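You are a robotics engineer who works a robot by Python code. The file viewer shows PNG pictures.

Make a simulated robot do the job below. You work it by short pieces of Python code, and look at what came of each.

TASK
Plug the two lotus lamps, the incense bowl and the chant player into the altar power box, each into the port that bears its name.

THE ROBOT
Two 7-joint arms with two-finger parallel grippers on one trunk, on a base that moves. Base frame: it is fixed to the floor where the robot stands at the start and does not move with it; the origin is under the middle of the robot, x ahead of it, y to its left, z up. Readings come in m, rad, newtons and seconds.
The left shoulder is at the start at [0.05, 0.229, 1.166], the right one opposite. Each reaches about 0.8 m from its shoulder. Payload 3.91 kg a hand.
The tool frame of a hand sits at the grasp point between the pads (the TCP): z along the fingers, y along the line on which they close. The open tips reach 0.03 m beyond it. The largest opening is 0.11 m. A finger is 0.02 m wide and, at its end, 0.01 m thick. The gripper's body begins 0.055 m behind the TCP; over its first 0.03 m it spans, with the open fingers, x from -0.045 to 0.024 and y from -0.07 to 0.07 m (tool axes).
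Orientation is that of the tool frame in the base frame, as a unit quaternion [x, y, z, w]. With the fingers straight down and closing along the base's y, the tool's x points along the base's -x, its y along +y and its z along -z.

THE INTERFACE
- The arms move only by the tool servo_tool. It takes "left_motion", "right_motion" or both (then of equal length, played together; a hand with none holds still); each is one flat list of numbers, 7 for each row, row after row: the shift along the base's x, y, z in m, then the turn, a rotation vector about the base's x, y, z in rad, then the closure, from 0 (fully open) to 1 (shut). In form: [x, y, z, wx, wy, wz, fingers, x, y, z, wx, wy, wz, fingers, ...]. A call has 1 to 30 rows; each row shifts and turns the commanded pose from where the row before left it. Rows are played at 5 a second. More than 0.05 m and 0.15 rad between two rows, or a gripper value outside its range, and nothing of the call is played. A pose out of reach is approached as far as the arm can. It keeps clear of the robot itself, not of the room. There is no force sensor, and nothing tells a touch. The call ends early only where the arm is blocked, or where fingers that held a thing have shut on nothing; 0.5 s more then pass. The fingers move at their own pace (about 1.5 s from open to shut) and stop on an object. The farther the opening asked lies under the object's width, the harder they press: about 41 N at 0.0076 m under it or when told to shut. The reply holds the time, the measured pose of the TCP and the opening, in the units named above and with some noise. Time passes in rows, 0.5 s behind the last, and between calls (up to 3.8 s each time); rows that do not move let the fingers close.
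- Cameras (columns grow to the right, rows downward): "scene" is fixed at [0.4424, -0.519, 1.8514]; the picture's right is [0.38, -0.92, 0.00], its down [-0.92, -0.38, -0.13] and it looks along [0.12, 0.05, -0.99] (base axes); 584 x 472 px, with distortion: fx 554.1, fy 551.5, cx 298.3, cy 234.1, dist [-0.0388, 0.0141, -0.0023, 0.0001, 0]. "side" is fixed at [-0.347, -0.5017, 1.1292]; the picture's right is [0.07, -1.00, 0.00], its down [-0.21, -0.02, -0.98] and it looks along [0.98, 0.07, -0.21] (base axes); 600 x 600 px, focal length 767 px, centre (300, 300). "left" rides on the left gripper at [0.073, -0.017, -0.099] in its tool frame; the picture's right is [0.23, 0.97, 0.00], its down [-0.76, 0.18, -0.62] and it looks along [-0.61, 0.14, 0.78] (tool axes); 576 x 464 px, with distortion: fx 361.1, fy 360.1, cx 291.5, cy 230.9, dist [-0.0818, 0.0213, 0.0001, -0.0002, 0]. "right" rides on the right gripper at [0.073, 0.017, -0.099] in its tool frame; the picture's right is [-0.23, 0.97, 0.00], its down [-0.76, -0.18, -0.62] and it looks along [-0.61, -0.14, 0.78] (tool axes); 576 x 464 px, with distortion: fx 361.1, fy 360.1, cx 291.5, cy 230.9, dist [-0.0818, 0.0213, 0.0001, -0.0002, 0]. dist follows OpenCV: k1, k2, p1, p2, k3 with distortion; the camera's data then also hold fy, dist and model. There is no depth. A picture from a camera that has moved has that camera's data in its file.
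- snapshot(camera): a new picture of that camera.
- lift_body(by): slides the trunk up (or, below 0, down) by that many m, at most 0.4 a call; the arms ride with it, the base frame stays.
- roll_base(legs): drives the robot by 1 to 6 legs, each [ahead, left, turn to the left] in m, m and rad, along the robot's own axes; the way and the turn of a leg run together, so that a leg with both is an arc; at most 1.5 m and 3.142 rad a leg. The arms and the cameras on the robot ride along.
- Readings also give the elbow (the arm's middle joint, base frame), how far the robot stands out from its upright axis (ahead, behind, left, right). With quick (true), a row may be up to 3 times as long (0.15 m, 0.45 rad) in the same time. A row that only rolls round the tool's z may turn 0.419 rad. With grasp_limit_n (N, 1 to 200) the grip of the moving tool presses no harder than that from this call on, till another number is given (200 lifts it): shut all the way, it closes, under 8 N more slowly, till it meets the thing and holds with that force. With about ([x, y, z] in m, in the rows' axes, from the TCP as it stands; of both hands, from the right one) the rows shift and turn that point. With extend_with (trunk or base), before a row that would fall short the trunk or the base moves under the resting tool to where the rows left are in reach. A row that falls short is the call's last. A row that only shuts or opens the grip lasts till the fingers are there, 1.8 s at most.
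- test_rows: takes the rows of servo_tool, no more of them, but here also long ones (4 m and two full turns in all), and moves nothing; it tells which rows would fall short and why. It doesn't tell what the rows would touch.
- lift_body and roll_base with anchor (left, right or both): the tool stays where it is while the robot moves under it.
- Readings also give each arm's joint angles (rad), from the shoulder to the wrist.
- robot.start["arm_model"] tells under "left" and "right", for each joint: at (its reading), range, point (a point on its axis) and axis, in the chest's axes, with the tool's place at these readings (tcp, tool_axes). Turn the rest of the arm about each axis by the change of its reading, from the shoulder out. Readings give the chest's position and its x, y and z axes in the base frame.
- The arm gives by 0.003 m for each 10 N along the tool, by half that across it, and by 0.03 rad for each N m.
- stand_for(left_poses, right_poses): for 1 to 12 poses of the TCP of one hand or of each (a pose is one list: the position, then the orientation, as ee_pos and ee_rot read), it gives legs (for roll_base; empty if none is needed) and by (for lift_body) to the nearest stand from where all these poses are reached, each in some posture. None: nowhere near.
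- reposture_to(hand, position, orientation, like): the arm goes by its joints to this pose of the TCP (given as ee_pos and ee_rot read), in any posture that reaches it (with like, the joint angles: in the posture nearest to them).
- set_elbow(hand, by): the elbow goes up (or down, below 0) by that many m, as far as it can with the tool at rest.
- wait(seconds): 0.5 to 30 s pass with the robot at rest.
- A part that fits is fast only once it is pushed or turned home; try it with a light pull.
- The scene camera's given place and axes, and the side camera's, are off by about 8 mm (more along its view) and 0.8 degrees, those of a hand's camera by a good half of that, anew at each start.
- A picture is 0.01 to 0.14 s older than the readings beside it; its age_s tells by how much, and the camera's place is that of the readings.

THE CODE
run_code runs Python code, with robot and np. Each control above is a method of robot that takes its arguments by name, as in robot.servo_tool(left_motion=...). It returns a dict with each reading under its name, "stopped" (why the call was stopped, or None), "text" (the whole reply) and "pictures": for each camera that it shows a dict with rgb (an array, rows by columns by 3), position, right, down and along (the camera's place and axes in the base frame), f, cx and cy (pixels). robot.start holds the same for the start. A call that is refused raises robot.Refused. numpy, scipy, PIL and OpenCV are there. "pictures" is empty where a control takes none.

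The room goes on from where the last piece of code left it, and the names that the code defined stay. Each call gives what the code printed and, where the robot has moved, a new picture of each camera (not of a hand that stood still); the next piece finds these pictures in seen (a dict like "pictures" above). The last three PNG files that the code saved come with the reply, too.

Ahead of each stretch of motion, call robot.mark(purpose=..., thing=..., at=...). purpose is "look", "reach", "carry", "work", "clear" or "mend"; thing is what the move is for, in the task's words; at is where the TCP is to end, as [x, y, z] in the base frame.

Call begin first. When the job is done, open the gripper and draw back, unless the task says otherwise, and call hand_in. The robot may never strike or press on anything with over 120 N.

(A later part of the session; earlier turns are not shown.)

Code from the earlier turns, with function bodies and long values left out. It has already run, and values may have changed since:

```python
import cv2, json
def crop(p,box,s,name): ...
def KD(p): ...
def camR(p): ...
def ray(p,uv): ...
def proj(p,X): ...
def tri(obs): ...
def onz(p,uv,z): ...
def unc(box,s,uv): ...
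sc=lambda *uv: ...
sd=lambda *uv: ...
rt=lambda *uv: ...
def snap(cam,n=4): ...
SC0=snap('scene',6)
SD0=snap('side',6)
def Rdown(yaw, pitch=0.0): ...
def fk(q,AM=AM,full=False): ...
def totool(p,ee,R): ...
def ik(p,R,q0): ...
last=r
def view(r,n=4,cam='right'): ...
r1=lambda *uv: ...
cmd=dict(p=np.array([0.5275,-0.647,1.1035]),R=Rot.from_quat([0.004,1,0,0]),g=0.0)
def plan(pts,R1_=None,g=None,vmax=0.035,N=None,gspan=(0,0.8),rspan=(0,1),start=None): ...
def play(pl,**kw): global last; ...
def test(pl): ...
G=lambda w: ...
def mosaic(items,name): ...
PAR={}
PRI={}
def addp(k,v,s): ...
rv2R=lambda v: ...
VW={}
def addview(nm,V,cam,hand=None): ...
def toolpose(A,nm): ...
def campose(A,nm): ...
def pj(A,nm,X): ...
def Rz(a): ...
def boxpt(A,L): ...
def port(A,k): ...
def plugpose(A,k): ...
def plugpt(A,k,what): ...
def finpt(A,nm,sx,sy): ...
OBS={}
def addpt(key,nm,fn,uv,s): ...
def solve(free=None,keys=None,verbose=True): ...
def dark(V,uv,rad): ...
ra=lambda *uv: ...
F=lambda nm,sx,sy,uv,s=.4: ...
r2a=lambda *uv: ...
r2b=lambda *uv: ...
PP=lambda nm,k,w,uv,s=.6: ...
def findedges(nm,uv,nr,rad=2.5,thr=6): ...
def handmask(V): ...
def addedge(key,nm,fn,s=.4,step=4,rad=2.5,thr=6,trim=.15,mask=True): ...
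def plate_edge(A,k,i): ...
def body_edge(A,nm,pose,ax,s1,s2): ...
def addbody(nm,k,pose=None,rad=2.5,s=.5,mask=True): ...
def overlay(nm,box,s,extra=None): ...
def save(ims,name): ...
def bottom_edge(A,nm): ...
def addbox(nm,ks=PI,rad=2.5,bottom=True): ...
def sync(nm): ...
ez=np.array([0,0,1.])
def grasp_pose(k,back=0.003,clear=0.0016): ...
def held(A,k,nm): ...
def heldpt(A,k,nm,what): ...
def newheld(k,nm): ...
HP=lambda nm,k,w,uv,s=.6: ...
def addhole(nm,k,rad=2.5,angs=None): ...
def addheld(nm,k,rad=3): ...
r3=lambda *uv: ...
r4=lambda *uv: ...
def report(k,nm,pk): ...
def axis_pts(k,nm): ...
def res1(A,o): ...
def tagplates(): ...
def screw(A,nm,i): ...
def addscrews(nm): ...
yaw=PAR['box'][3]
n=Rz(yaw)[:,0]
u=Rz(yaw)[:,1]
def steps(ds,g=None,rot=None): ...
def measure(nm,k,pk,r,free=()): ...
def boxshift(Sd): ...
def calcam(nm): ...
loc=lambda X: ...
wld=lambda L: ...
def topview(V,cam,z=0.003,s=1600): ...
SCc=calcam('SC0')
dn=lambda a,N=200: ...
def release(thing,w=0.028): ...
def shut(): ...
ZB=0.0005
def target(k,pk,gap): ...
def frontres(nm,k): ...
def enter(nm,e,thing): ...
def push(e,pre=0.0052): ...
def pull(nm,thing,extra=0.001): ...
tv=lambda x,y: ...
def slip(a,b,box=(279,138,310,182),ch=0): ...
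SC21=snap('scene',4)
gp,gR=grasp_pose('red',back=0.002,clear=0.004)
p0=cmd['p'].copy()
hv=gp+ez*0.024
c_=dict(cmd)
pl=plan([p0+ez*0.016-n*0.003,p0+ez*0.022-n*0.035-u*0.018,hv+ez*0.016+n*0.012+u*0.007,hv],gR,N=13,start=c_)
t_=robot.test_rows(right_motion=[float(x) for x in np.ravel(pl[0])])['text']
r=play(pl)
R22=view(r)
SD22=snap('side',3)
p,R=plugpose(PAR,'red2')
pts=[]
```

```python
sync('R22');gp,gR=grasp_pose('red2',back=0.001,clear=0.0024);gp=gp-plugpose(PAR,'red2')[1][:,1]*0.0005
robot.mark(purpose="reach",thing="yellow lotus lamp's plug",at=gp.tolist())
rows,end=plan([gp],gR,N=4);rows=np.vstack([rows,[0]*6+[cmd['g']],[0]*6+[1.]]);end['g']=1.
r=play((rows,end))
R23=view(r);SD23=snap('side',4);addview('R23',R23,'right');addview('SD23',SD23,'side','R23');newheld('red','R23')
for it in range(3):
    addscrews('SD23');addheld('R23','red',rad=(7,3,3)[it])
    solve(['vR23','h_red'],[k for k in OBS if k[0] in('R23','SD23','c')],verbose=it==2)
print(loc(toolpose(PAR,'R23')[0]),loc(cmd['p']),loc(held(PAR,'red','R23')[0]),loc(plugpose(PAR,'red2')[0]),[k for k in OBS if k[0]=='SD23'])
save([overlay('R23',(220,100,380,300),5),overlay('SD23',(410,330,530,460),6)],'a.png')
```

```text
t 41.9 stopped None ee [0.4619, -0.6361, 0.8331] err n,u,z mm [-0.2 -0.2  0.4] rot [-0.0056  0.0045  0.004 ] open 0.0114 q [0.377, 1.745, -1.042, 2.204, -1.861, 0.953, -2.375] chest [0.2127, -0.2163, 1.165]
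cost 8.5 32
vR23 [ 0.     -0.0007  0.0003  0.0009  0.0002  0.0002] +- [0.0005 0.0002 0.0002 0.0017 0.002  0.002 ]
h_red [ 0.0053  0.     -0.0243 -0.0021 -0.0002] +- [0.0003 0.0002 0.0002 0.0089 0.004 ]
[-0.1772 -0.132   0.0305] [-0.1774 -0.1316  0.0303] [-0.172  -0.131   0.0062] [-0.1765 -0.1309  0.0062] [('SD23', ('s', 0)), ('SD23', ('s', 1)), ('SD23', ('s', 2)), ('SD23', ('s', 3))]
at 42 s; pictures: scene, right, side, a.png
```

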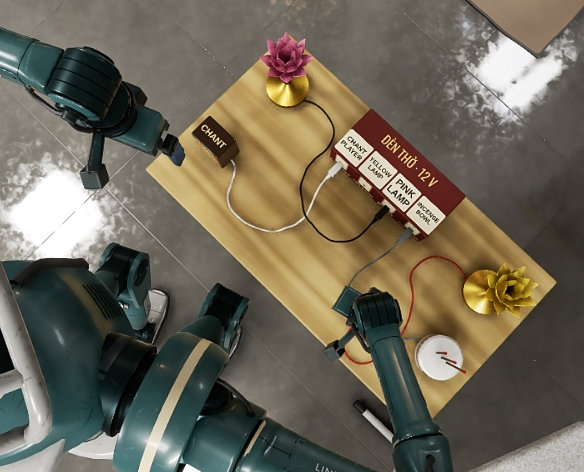

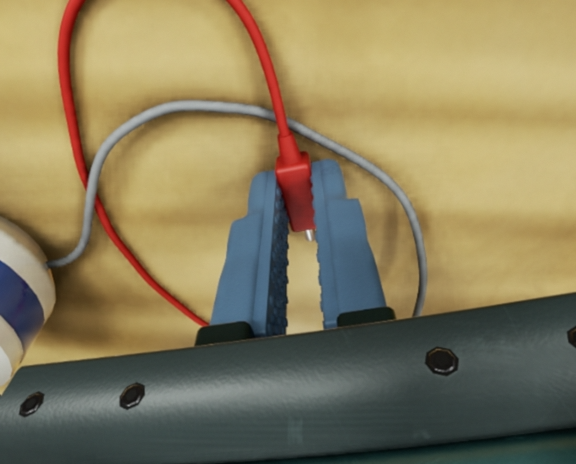

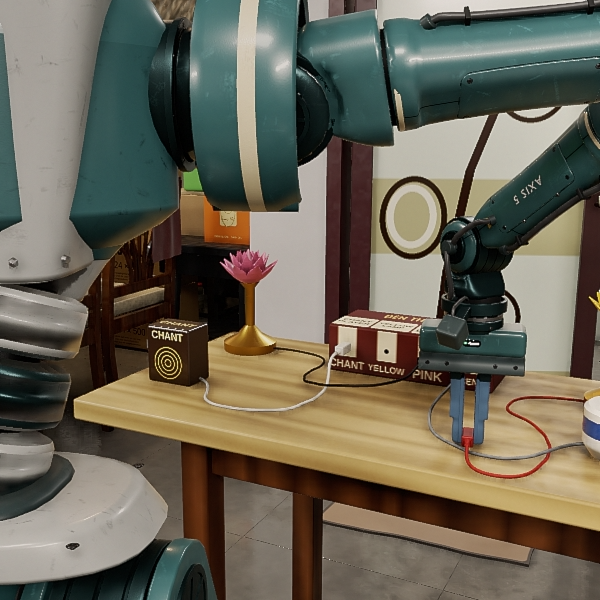

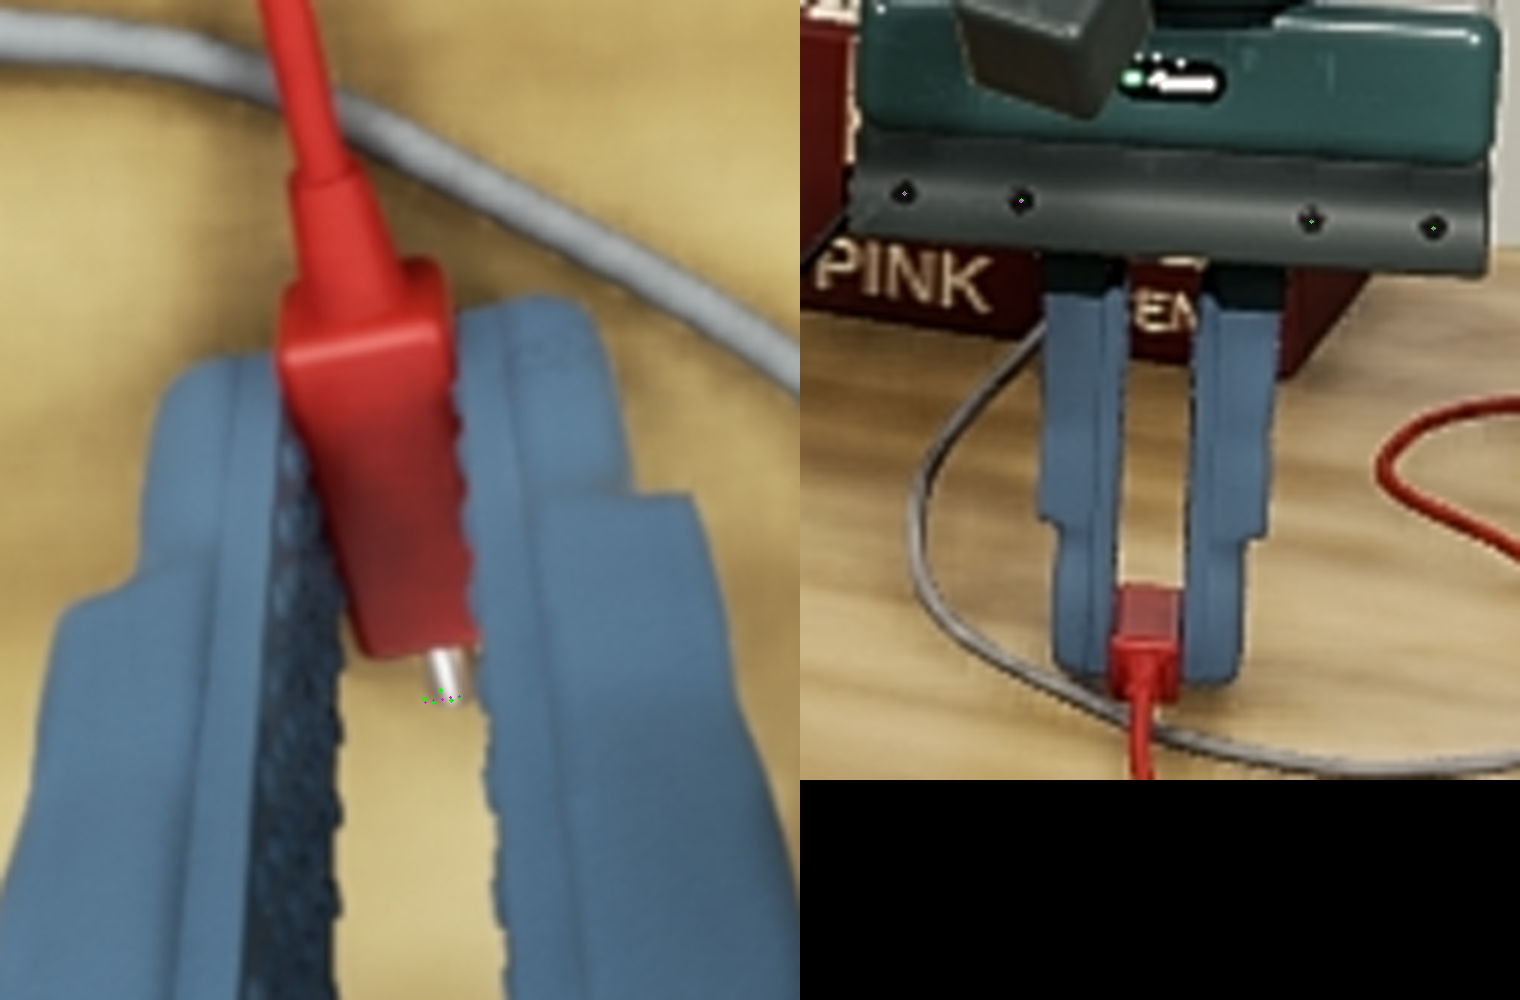

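```python
PAR['h_red'][0]=0.0007;PRI['h_red'][0][0]=0.001
for it in range(2):
    addheld('R23','red',rad=3);solve(['vR23','h_red'],[k for k in OBS if k[0] in('R23','SD23','c')],verbose=it==1)
print(loc(held(PAR,'red','R23')[0]))
sync('R23');tg=target('red','yellow',0.004);p0=cmd['p'].copy();print(loc(p0),loc(tg))
robot.mark(purpose="carry",thing="yellow lotus lamp's plug",at=tg.tolist())
r=play(plan([wld([-0.174,-0.122,0.058]),wld([-0.160,-0.05,0.078]),wld([-0.105,0.018,0.084])],Rdown(yaw),N=13))
SC24=snap('scene',3);SD24=snap('side',3)
save([topview(SC24,SCc)],'a.png');mosaic([(SD24,(290,300,600,490),4)],'c.png')
```

```text
cost 3.5 35
vR23 [ 0.     -0.0007  0.0003  0.0009  0.0001  0.0002] +- [0.0005 0.0002 0.0002 0.0017 0.002  0.002 ]
h_red [ 0.0003  0.     -0.0244 -0.0017  0.0004] +- [0.0002 0.0002 0.0002 0.0088 0.004 ]
[-0.1769 -0.1321  0.0062]
[-0.1772 -0.132   0.0306] [-0.0291  0.0299  0.0641]
t 44.8 stopped None ee [0.5879, -0.5282, 0.8862] err n,u,z mm [ 2.9 -2.  -0.1] rot [0.     0.     0.0035] open 0.0114 q [0.668, 1.134, -0.815, 2.065, -1.915, 1.646, -1.983] chest [0.2128, -0.2164, 1.165]
at 45 s; pictures: scene, right, side, a.png, c.png
```

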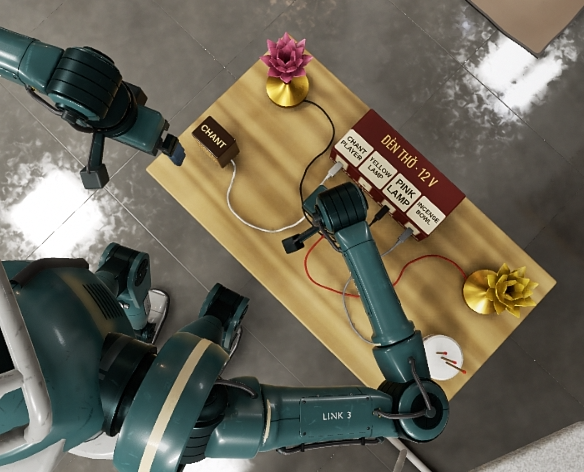

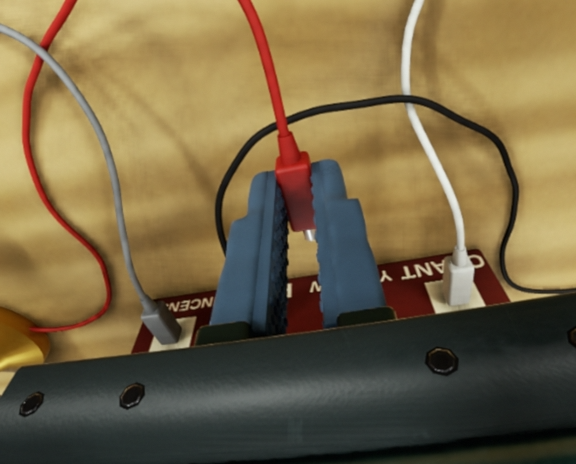

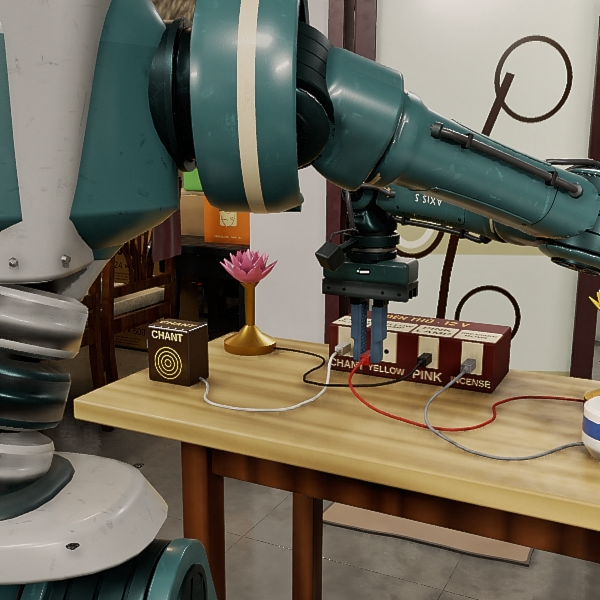

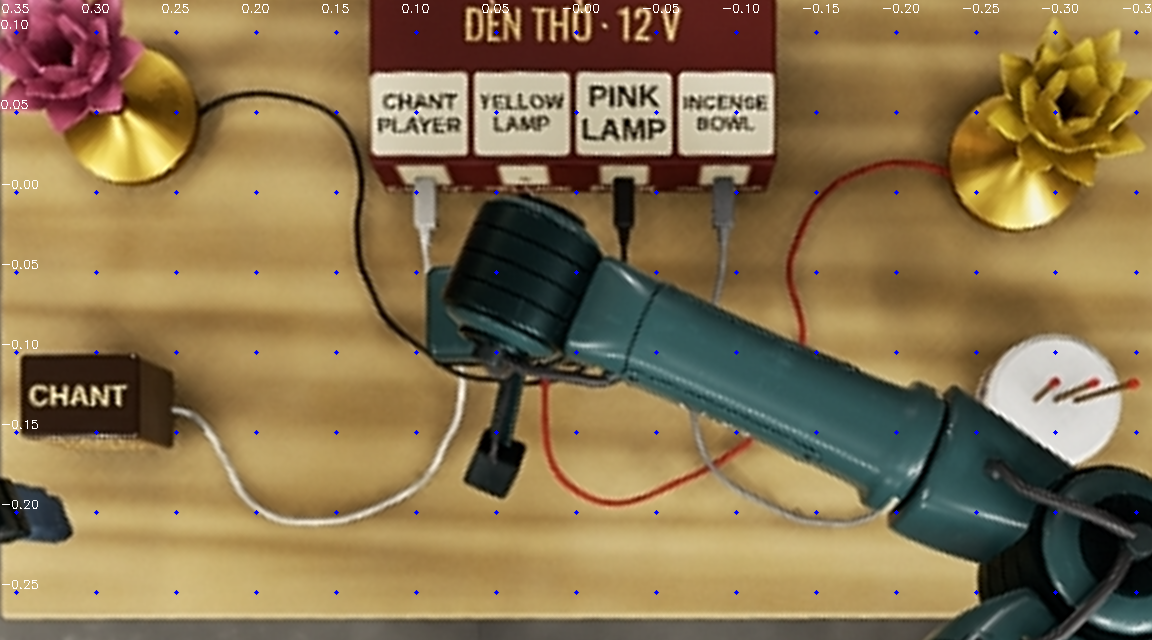

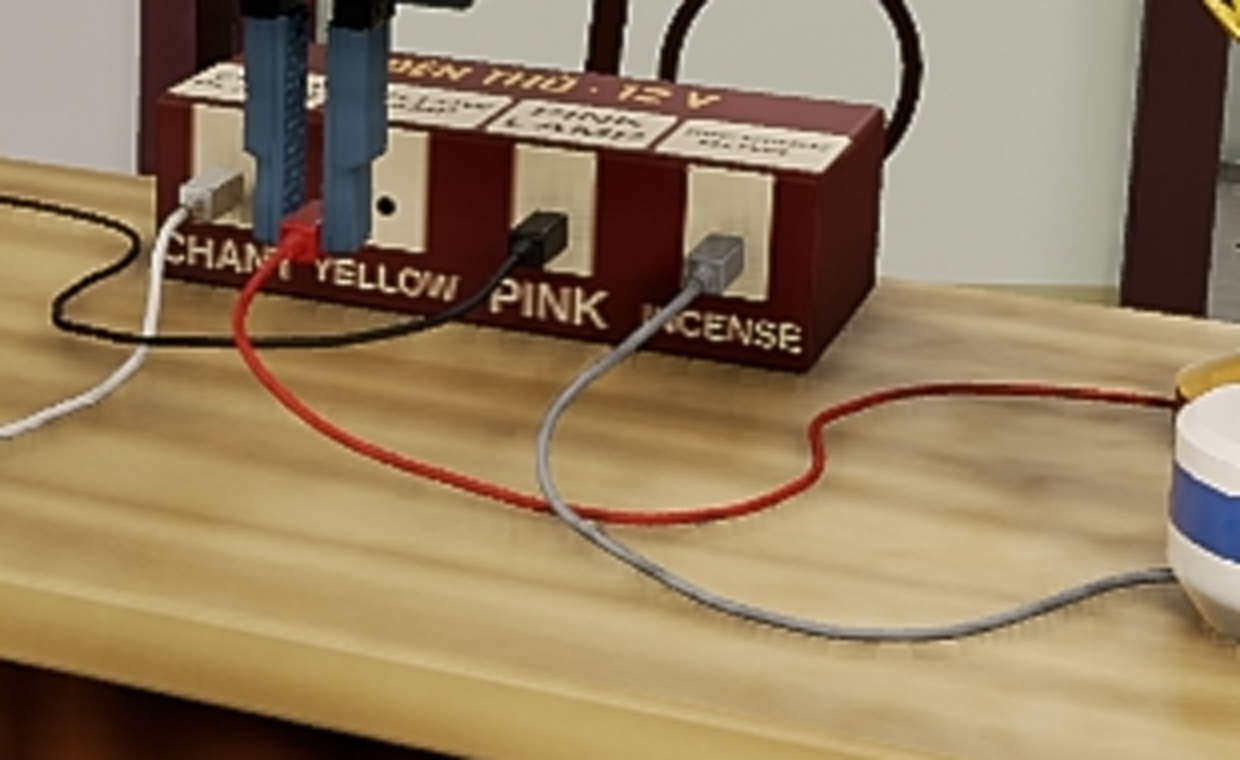

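```python
e,a=measure('R24','red','yellow',last);sync('R24')
robot.mark(purpose="carry",thing="yellow lotus lamp's plug",at=tg.tolist())
r=play(plan([tg-n*0.018+ez*0.002,tg-n*0.0005],Rdown(yaw),N=7))
e,a=measure('R25','red','yellow',r);print(slip('R23','R25',ch=1),frontres('R25','red'))
save([overlay('R25',(60,130,576,360),2),overlay('R25',(280,215,340,270),9,axis_pts('red','R25'))],'a.png')
```

```text
n 42 rms 0.19 v [-0.0005  0.0004  0.0005 -0.0011 -0.0007 -0.0009] tcp-cmd mm [ 1.21 -0.93 -0.64]
tip - port (n,u,z) mm [-78.68 -12.8   19.86] plug rot [-0.0001 -0.0022  0.0029]
t 46.5 stopped None ee [0.6593, -0.5435, 0.8684] err n,u,z mm [-0.7 -1.   2. ] rot [ 0.002  -0.0004  0.0015] open 0.0114 q [0.782, 0.969, -0.857, 1.738, -1.976, 1.656, -2.166] chest [0.2128, -0.2163, 1.165]
n 193 rms 0.09 v [-0.     -0.0002  0.0005 -0.0011  0.0001 -0.0007] tcp-cmd mm [-0.2  -0.35  2.3 ]
tip - port (n,u,z) mm [-4.7  -0.29  2.84] plug rot [ 0.0008 -0.0017  0.0019]
(array([-1.77, -1.51]), 0.445) [0.31 0.19 0.17 0.19 0.21 0.3  0.37 0.33]
at 47 s; pictures: scene, right, side, a.png
```

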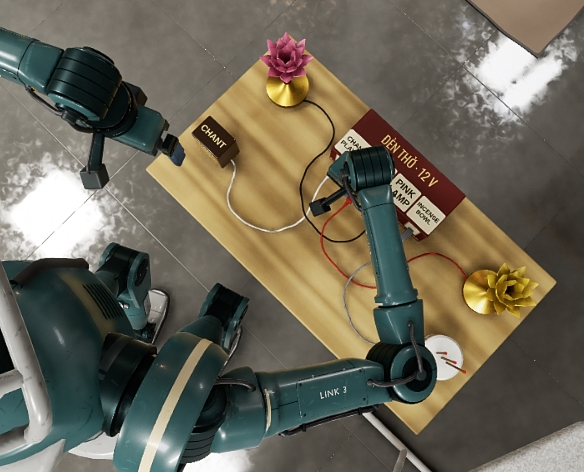

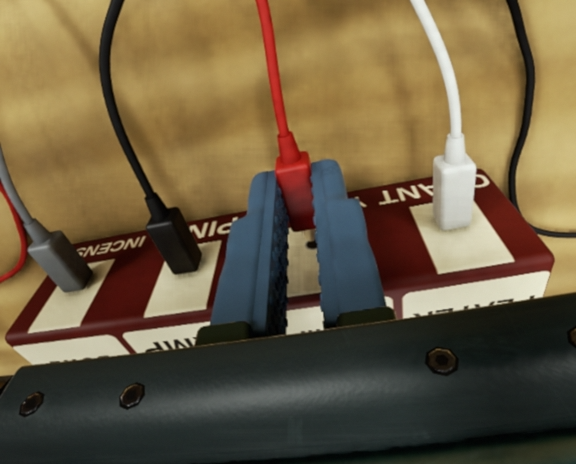

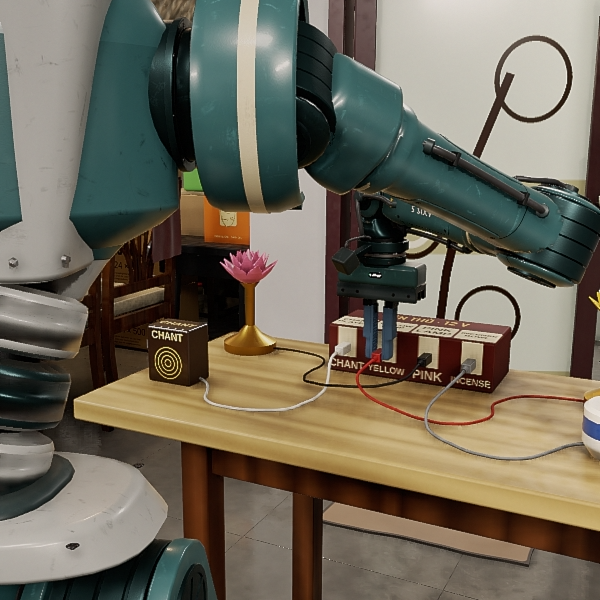

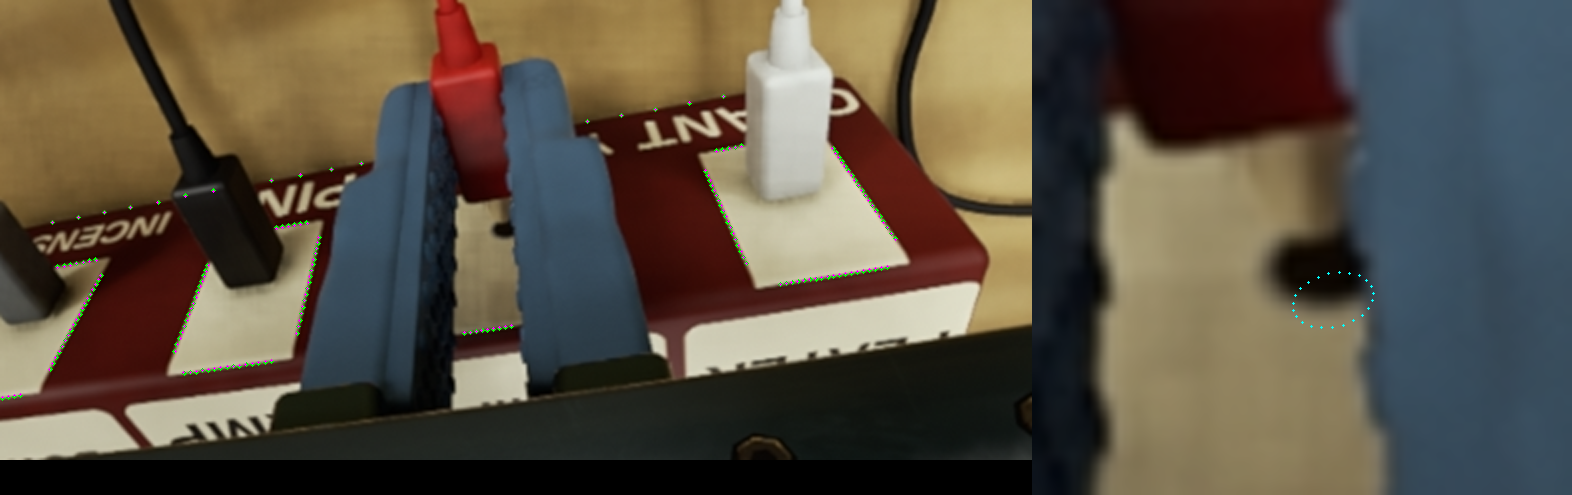

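```python
sync('R25');d=-e[0]+0.0006
pl=steps([[d*.12,-e[1],ZB-0.0001-e[2]],[d*.25,0,0],[d*.33,0,0],[d*.3,0,0]])
robot.mark(purpose="work",thing="yellow lotus lamp's plug",at=(pl[1]['p']+n*0.009).tolist())
r=play(pl)
e,a=measure('R26','red','yellow',r);print(slip('R25','R26',ch=1),frontres('R26','red'))
save([overlay('R26',(60,130,576,360),2),overlay('R26',(280,215,340,270),9)],'a.png')
```

```text
t 47.6 stopped None ee [0.6652, -0.5444, 0.8647] err n,u,z mm [ 0.   0.5 -1.6] rot [ 0.0008 -0.002  -0.0082] open 0.0114 q [0.787, 0.955, -0.862, 1.709, -1.983, 1.649, -2.173] chest [0.2127, -0.2163, 1.165]
n 200 rms 0.06 v [-0.0002 -0.0006  0.0006 -0.002   0.0014  0.0001] tcp-cmd mm [-0.07  0.54 -1.6 ]
tip - port (n,u,z) mm [ 0.54  0.34 -1.19] plug rot [ 0.0006 -0.002  -0.0062]
(array([ 0.06, -0.05]), 0.996) [0.31 0.24 0.3  0.29 0.27 0.34 0.4  0.34]
at 48 s; pictures: scene, right, side, a.png
```

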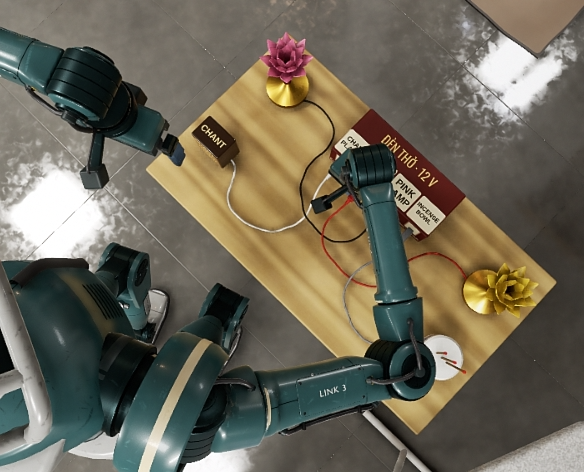

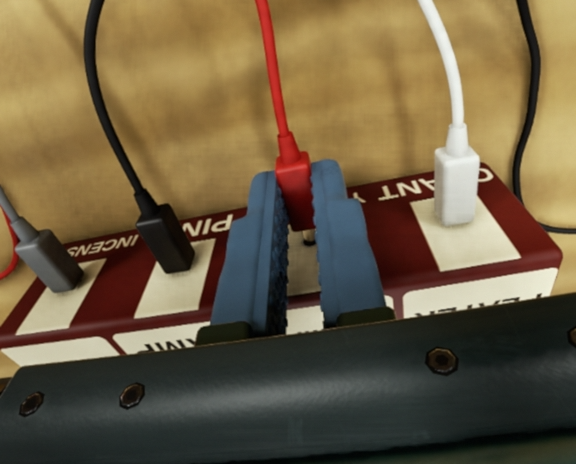

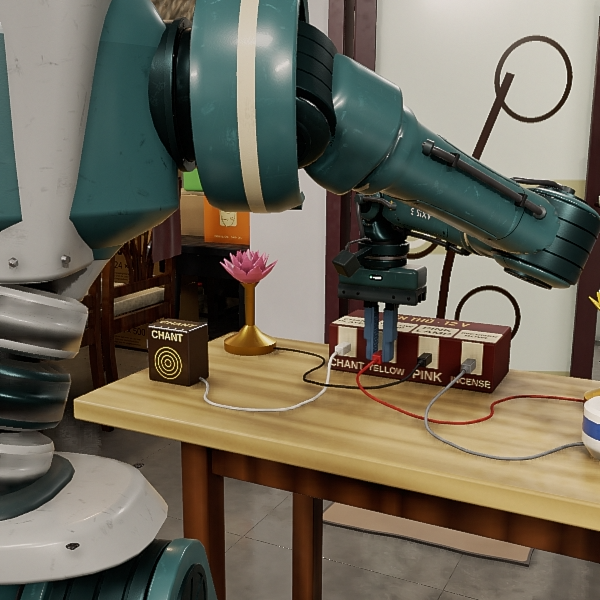

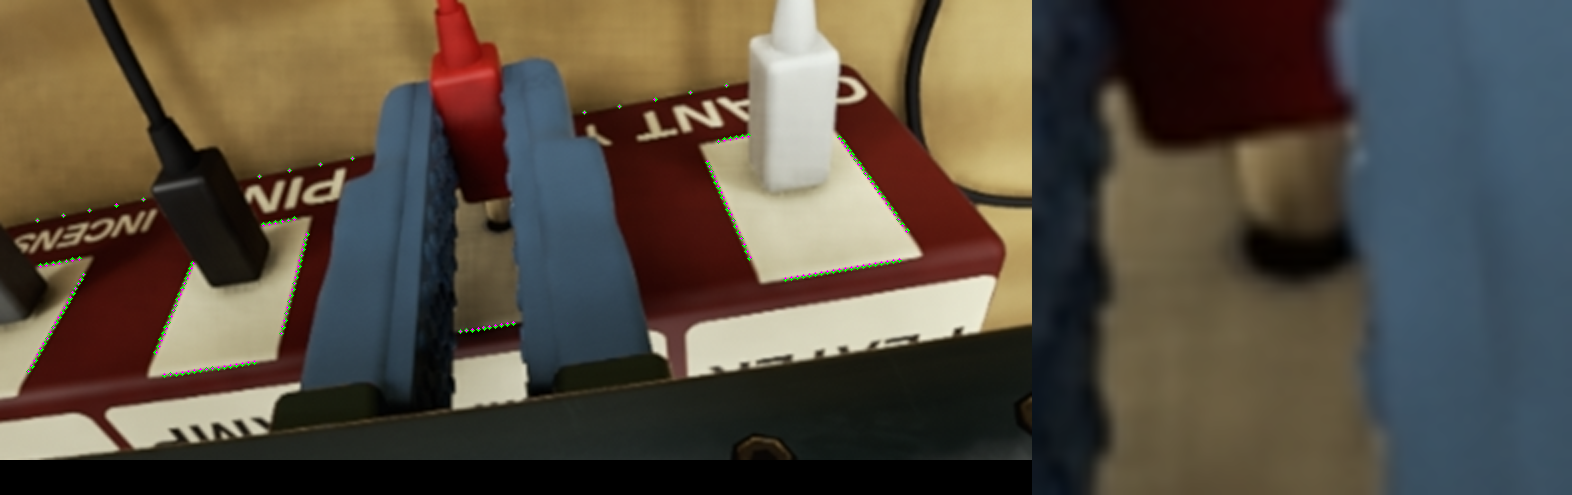

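```python
sync('R26')
r=play(steps([[0,-0.0003,0.0014],[0.0002,0,0],[0.0007,0,0]]))
e,a=measure('R27','red','yellow',r);print(slip('R25','R27',ch=1),frontres('R27','red'))
save([overlay('R27',(60,130,576,360),2),overlay('R27',(280,215,340,270),9)],'a.png')
```

```text
t 48.7 stopped None ee [0.6648, -0.545, 0.8667] err n,u,z mm [-0.9 -0.5  0.6] rot [-0.0005  0.0005 -0.0021] open 0.0114 q [0.789, 0.956, -0.86, 1.712, -1.983, 1.653, -2.171] chest [0.2125, -0.2163, 1.165]
n 198 rms 0.06 v [-0.0001  0.0002  0.0003 -0.0009 -0.0001  0.001 ] tcp-cmd mm [-1.07  0.05  0.03]
tip - port (n,u,z) mm [0.38 0.06 0.25] plug rot [ 0.0003 -0.0023 -0.007 ]
(array([ 0.08, -0.15]), 0.997) [0.19 0.08 0.15 0.21 0.14 0.14 0.23 0.21]
at 49 s; pictures: scene, side, a.png
```

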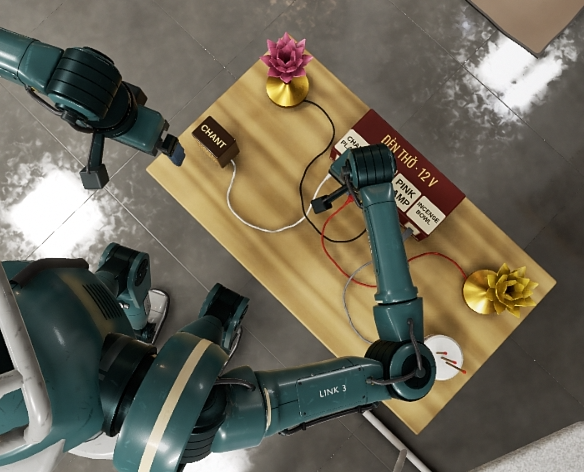

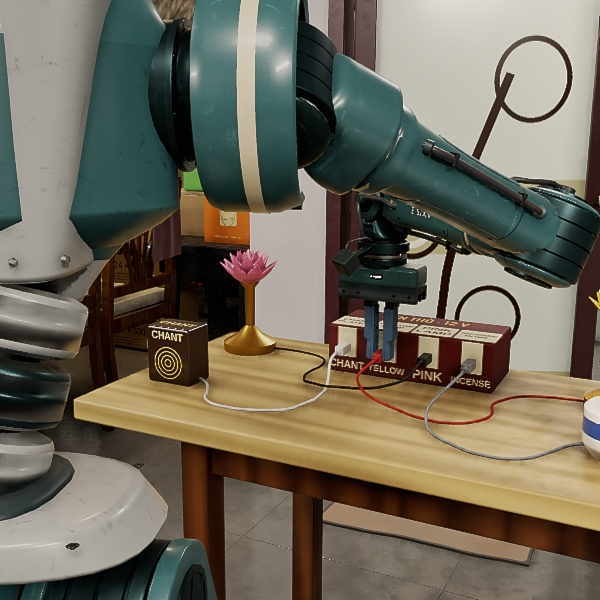

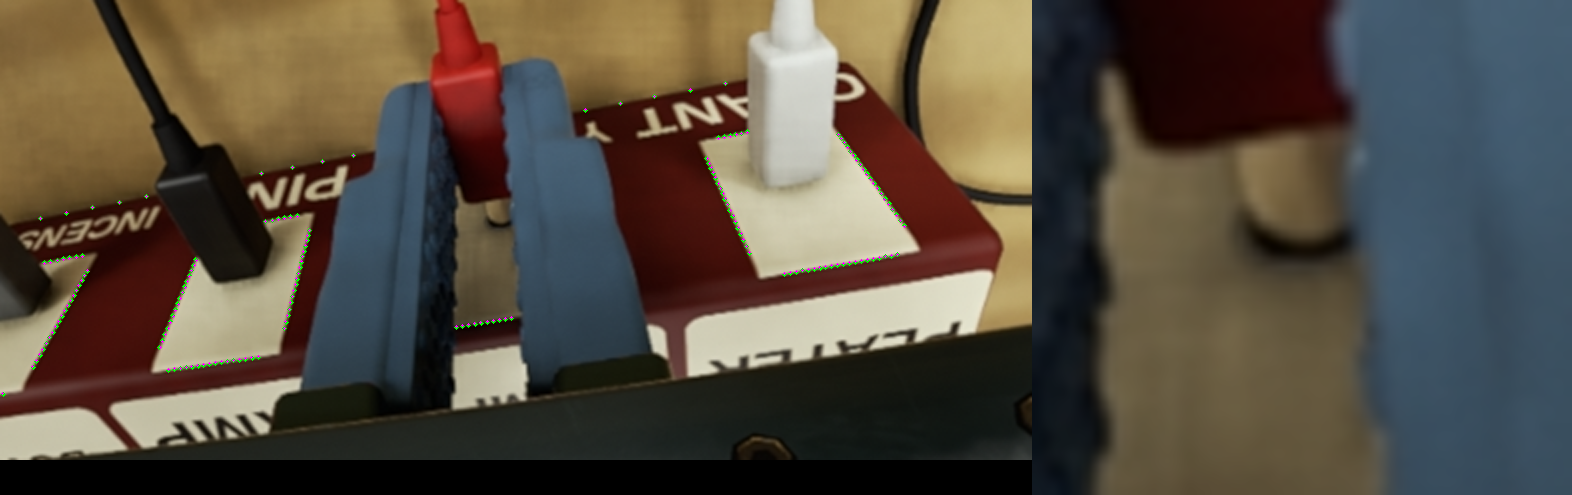

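```python
r=play(steps([[0.0012,0,0.0001],[0.0016,0,0]]))
e,a=measure('R28','red','yellow',r);print(frontres('R28','red'))
k='R28'
if e[0]>0.0022:
    r=push(e)
    e,a=measure('R29','red','yellow',r);print(slip('R27','R29',ch=1),frontres('R29','red'));k='R29'
save([overlay(k,(60,130,576,360),2),overlay(k,(280,215,340,270),9)],'a.png')
```

```text
t 49.3 stopped None ee [0.667, -0.5469, 0.866] err n,u,z mm [-1.  -1.4 -0.2] rot [ 0.0019  0.0021 -0.0001] open 0.0114 q [0.794, 0.951, -0.862, 1.696, -1.979, 1.655, -2.182] chest [0.211, -0.2165, 1.165]
n 194 rms 0.06 v [ 0.0004  0.0003  0.0009 -0.0009  0.0004  0.0002] tcp-cmd mm [-1.58 -0.02  0.03]
tip - port (n,u,z) mm [2.58 0.03 0.26] plug rot [ 0.001   0.0011 -0.0059]
[0.1  0.06 0.27 0.31 0.17 0.14 0.21 0.19]
t 50.9 stopped None ee [0.6733, -0.5489, 0.8665] err n,u,z mm [-6.6 -0.8  0.3] rot [0.0066 0.0154 0.0042] open 0.0114 q [0.815, 0.932, -0.867, 1.648, -1.974, 1.665, -2.213] chest [0.2106, -0.2161, 1.1649]
n 190 rms 0.06 v [ 0.0004 -0.0002  0.0005 -0.0023 -0.0002 -0.001 ] tcp-cmd mm [-6.31 -0.03  0.27]
tip - port (n,u,z) mm [9.78 0.06 0.21] plug rot [-0.0012  0.0129 -0.0024]
(array([-0.12, -0.18]), 0.972) [0.29 0.31 0.22]
at 51 s; pictures: scene, right, side, a.png
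```

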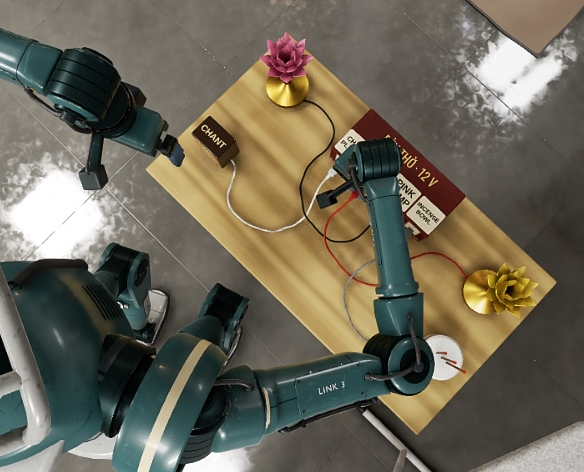

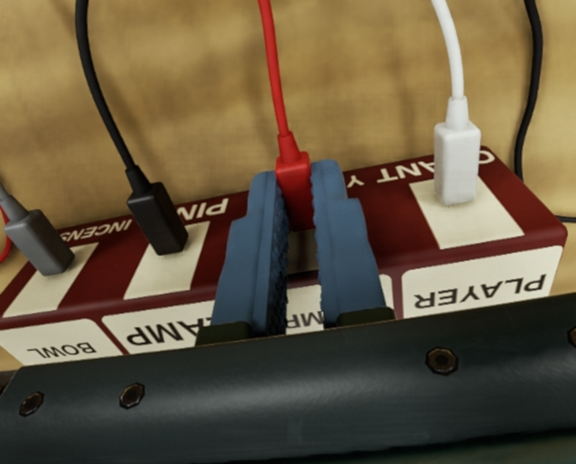

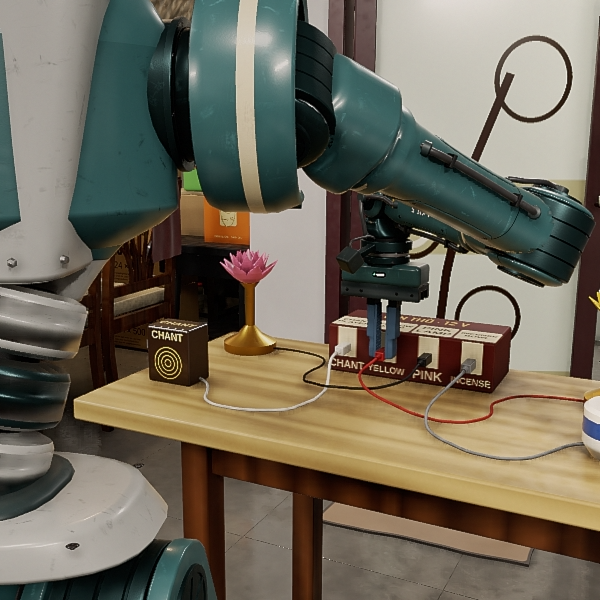

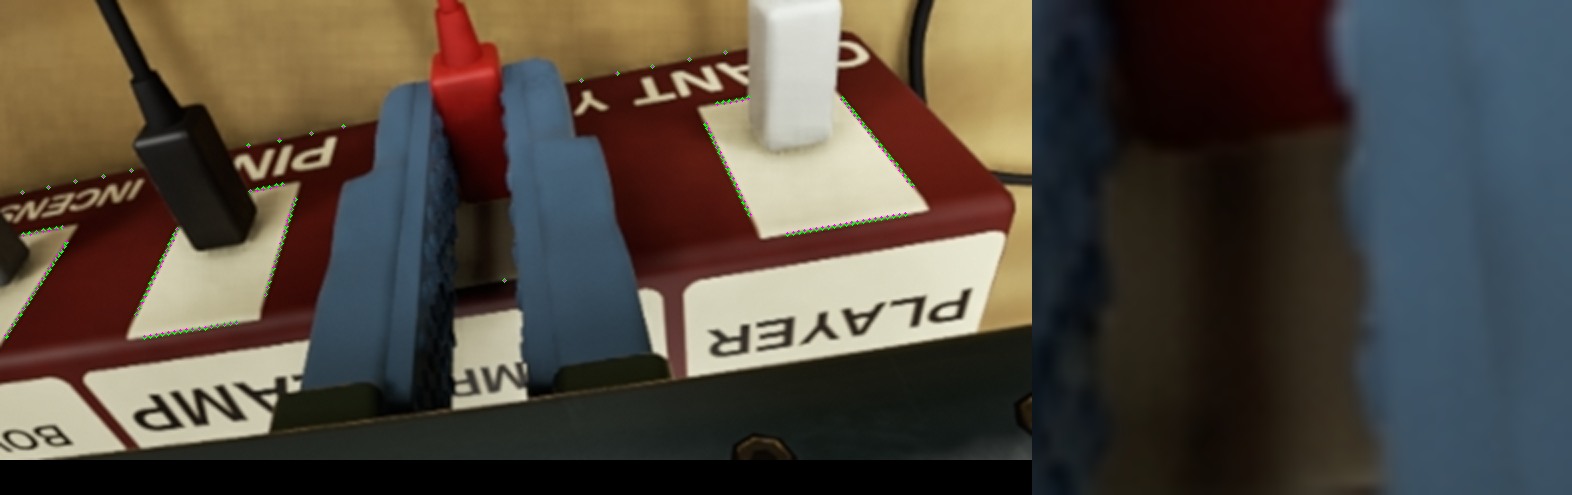

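```python
r=pull('R29',"yellow lotus lamp's plug",extra=0.0009)
e,a=measure('R30','red','yellow',r);print(slip('R29','R30',ch=1),slip('R29','R30',box=(405,175,530,255),ch=1))
def seated(A,k,pk):
    s=A['s_'+k];Bx=Rz(A['box'][3]);R=Bx@rv2R(s[3:]);return port(A,pk)[0]+Bx@s[:3]-R[:,0]*A['pd'][0]/2,R
def checkseat(k,pk,views):
    addp('s_'+k,[-0.0003,0,0.0003,0,0,0],np.array([.003,.0002,.0002,.03,.02,.02]))
    for it in range(3):
        for nm in views: addbody(nm,'s_'+k,pose=lambda A:seated(A,k,pk),rad=3,mask=k!='grey')
        solve(['s_'+k],[q for q in OBS if q[1][0]=='s_'+k and q[0] in views],verbose=False)
    print(k,pk,'front at mm',np.round(PAR['s_'+k][:3]*1e3,2),'tilt',PAR['s_'+k][3:])
for k,pk in(('white','chant'),('black','pink'),('grey','incense')): checkseat(k,pk,['R28','R29','R30'])
save([overlay('R30',(0,90,576,340),2.5)],'a.png')
```

```text
t 51.7 stopped None ee [0.6729, -0.5487, 0.8662] err n,u,z mm [ 0.2 -0.8  0. ] rot [-0.0005  0.0005 -0.0001] open 0.0114 q [0.806, 0.941, -0.866, 1.672, -1.984, 1.653, -2.196] chest [0.2126, -0.2157, 1.165]
n 193 rms 0.06 v [ 0.0004  0.0001  0.0007  0.0002 -0.0003  0.0003] tcp-cmd mm [ 0.48  0.01 -0.01]
tip - port (n,u,z) mm [9.73 0.04 0.31] plug rot [ 0.0004 -0.0025 -0.0062]
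(array([0.02, 0.04]), 0.999) (array([0.15, 0.13]), 0.997)
white chant front at mm [-0.51  0.22  0.24] tilt [-0.0338  0.0101  0.0129]
black pink front at mm [-0.34  0.02  0.16] tilt [-0.0223  0.0127 -0.0014]
grey incense front at mm [-0.09 -0.09  0.41] tilt [ 0.003  -0.0108  0.0032]
at 52 s; pictures: scene, side, a.png
```

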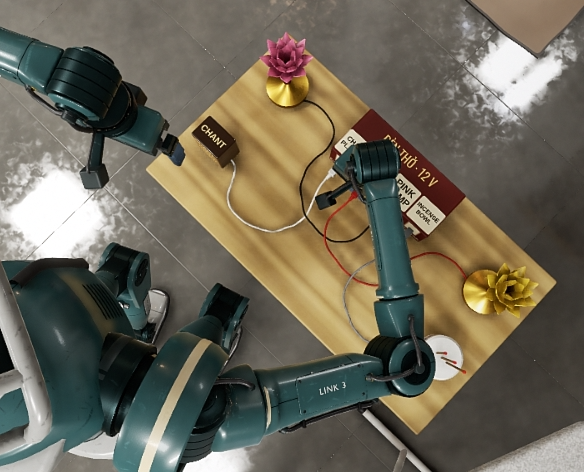

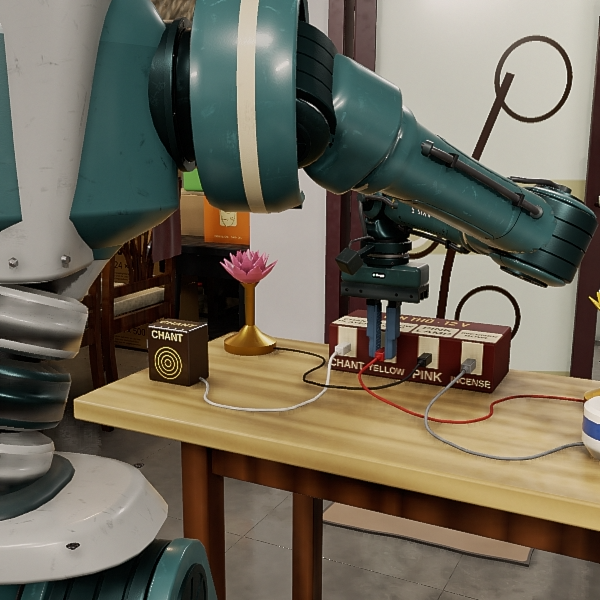

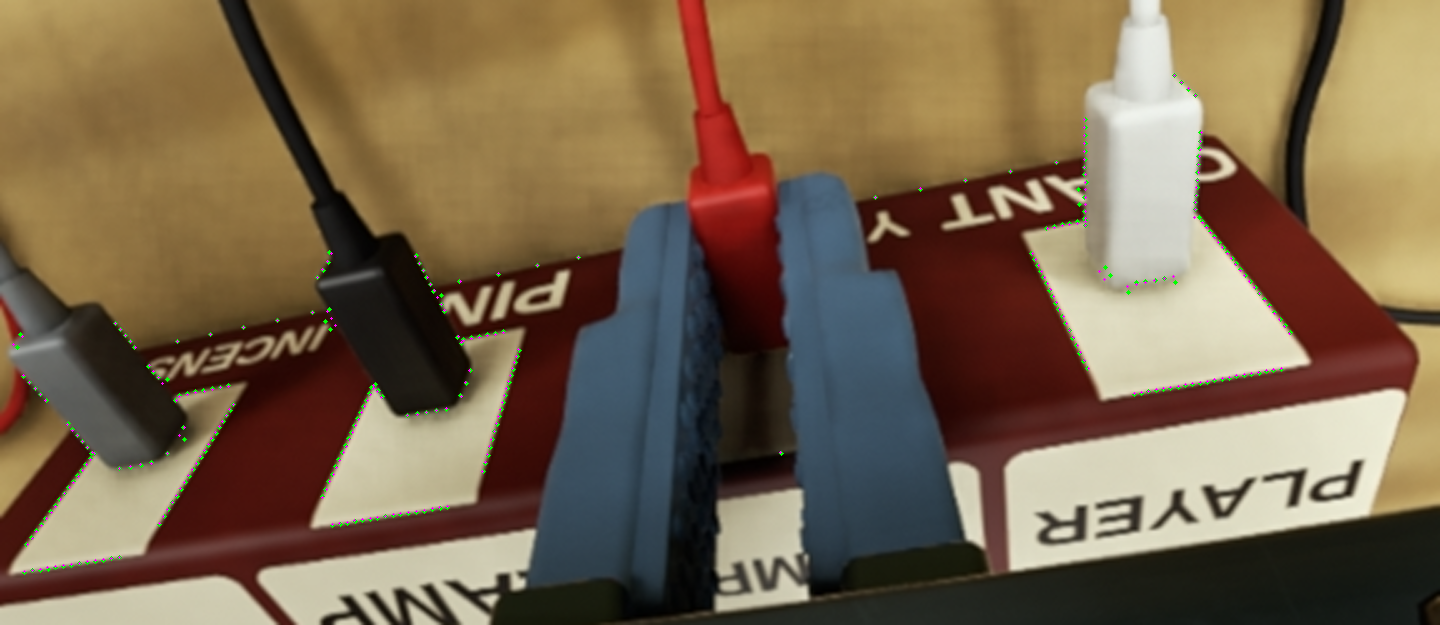

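```python
p0=cmd['p'].copy();c_=dict(cmd);c_['g']=G(0.03);endp=wld([-0.17,0.0,0.20])
pl=plan([p0+ez*0.025-n*0.006,endp],g=0.0,N=10,gspan=(0.3,1.0),start=c_)
t_=robot.test_rows(right_motion=[float(x) for x in np.ravel(pl[0])])['text'];print(t_);assert 'every row' in t_
release("yellow lotus lamp's plug",0.03)
robot.mark(purpose="clear",thing="altar power box",at=endp.tolist())
r=play(pl)
R31=view(r);SD31=snap('side',4);SC31=snap('scene',4);addview('R31',R31,'right')
for rad in(5,2.5,2):
    addbox('R31',rad=rad,bottom=False);tagplates();solve(['vR31'],[q for q in OBS if q[0]=='R31'],verbose=False)
for k,pk in(('white','chant'),('red','yellow'),('black','pink'),('grey','incense')): checkseat(k,pk,['R31'])
save([topview(SC31,SCc)],'a.png');mosaic([(SD31,(290,300,600,490),4)],'b.png');save([overlay('R31',(150,190,470,340),4)],'c.png')
for nm,bx in dict(pink=(258,30,315,108),yellow=(465,262,540,318),chant=(190,114,232,168),bowl=(425,333,470,382),box=(360,110,465,215)).items():
    x0,y0,x1,y1=bx;m=cv2.matchTemplate(SC31['rgb'][y0-8:y1+8,x0-8:x1+8],SC0['rgb'][y0:y1,x0:x1],cv2.TM_CCOEFF_NORMED);_,c,_,l=cv2.minMaxLoc(m);print(nm,np.array(l)-8,round(c,3))
```

```text
every row is in reach
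t 52.5 stopped None ee [0.6721, -0.5465, 0.8642] err n,u,z mm [-1.4  0.9 -2. ] rot [-0.0009 -0.0015 -0.0021] open 0.0299 q [0.805, 0.941, -0.867, 1.676, -1.988, 1.651, -2.192] chest [0.2125, -0.2157, 1.165]
t 54.9 stopped None ee [0.5169, -0.5179, 1.0028] err n,u,z mm [-1.7 -1.5  0.5] rot [ 0.0046 -0.0046  0.0022] open 0.1099 q [0.822, 1.326, -0.644, 2.367, -1.548, 1.819, -1.791] chest [0.2125, -0.2157, 1.165]
white chant front at mm [-0.93  0.06  0.32] tilt [-0.0225  0.0026  0.0029]
red yellow front at mm [-0.75  0.03  0.3 ] tilt [-0.0159 -0.0002 -0.0064]
black pink front at mm [-0.87  0.02  0.29] tilt [-0.0033 -0.0017 -0.0014]
grey incense front at mm [-0.32  0.02  0.3 ] tilt [ 0.016  -0.0022 -0.0017]
pink [0 0] 0.974
yellow [0 0] 0.898
chant [0 0] 0.997
bowl [0 0] 0.684
box [0 0] 0.973
at 55 s; pictures: scene, right, side, a.png, b.png, c.png
```

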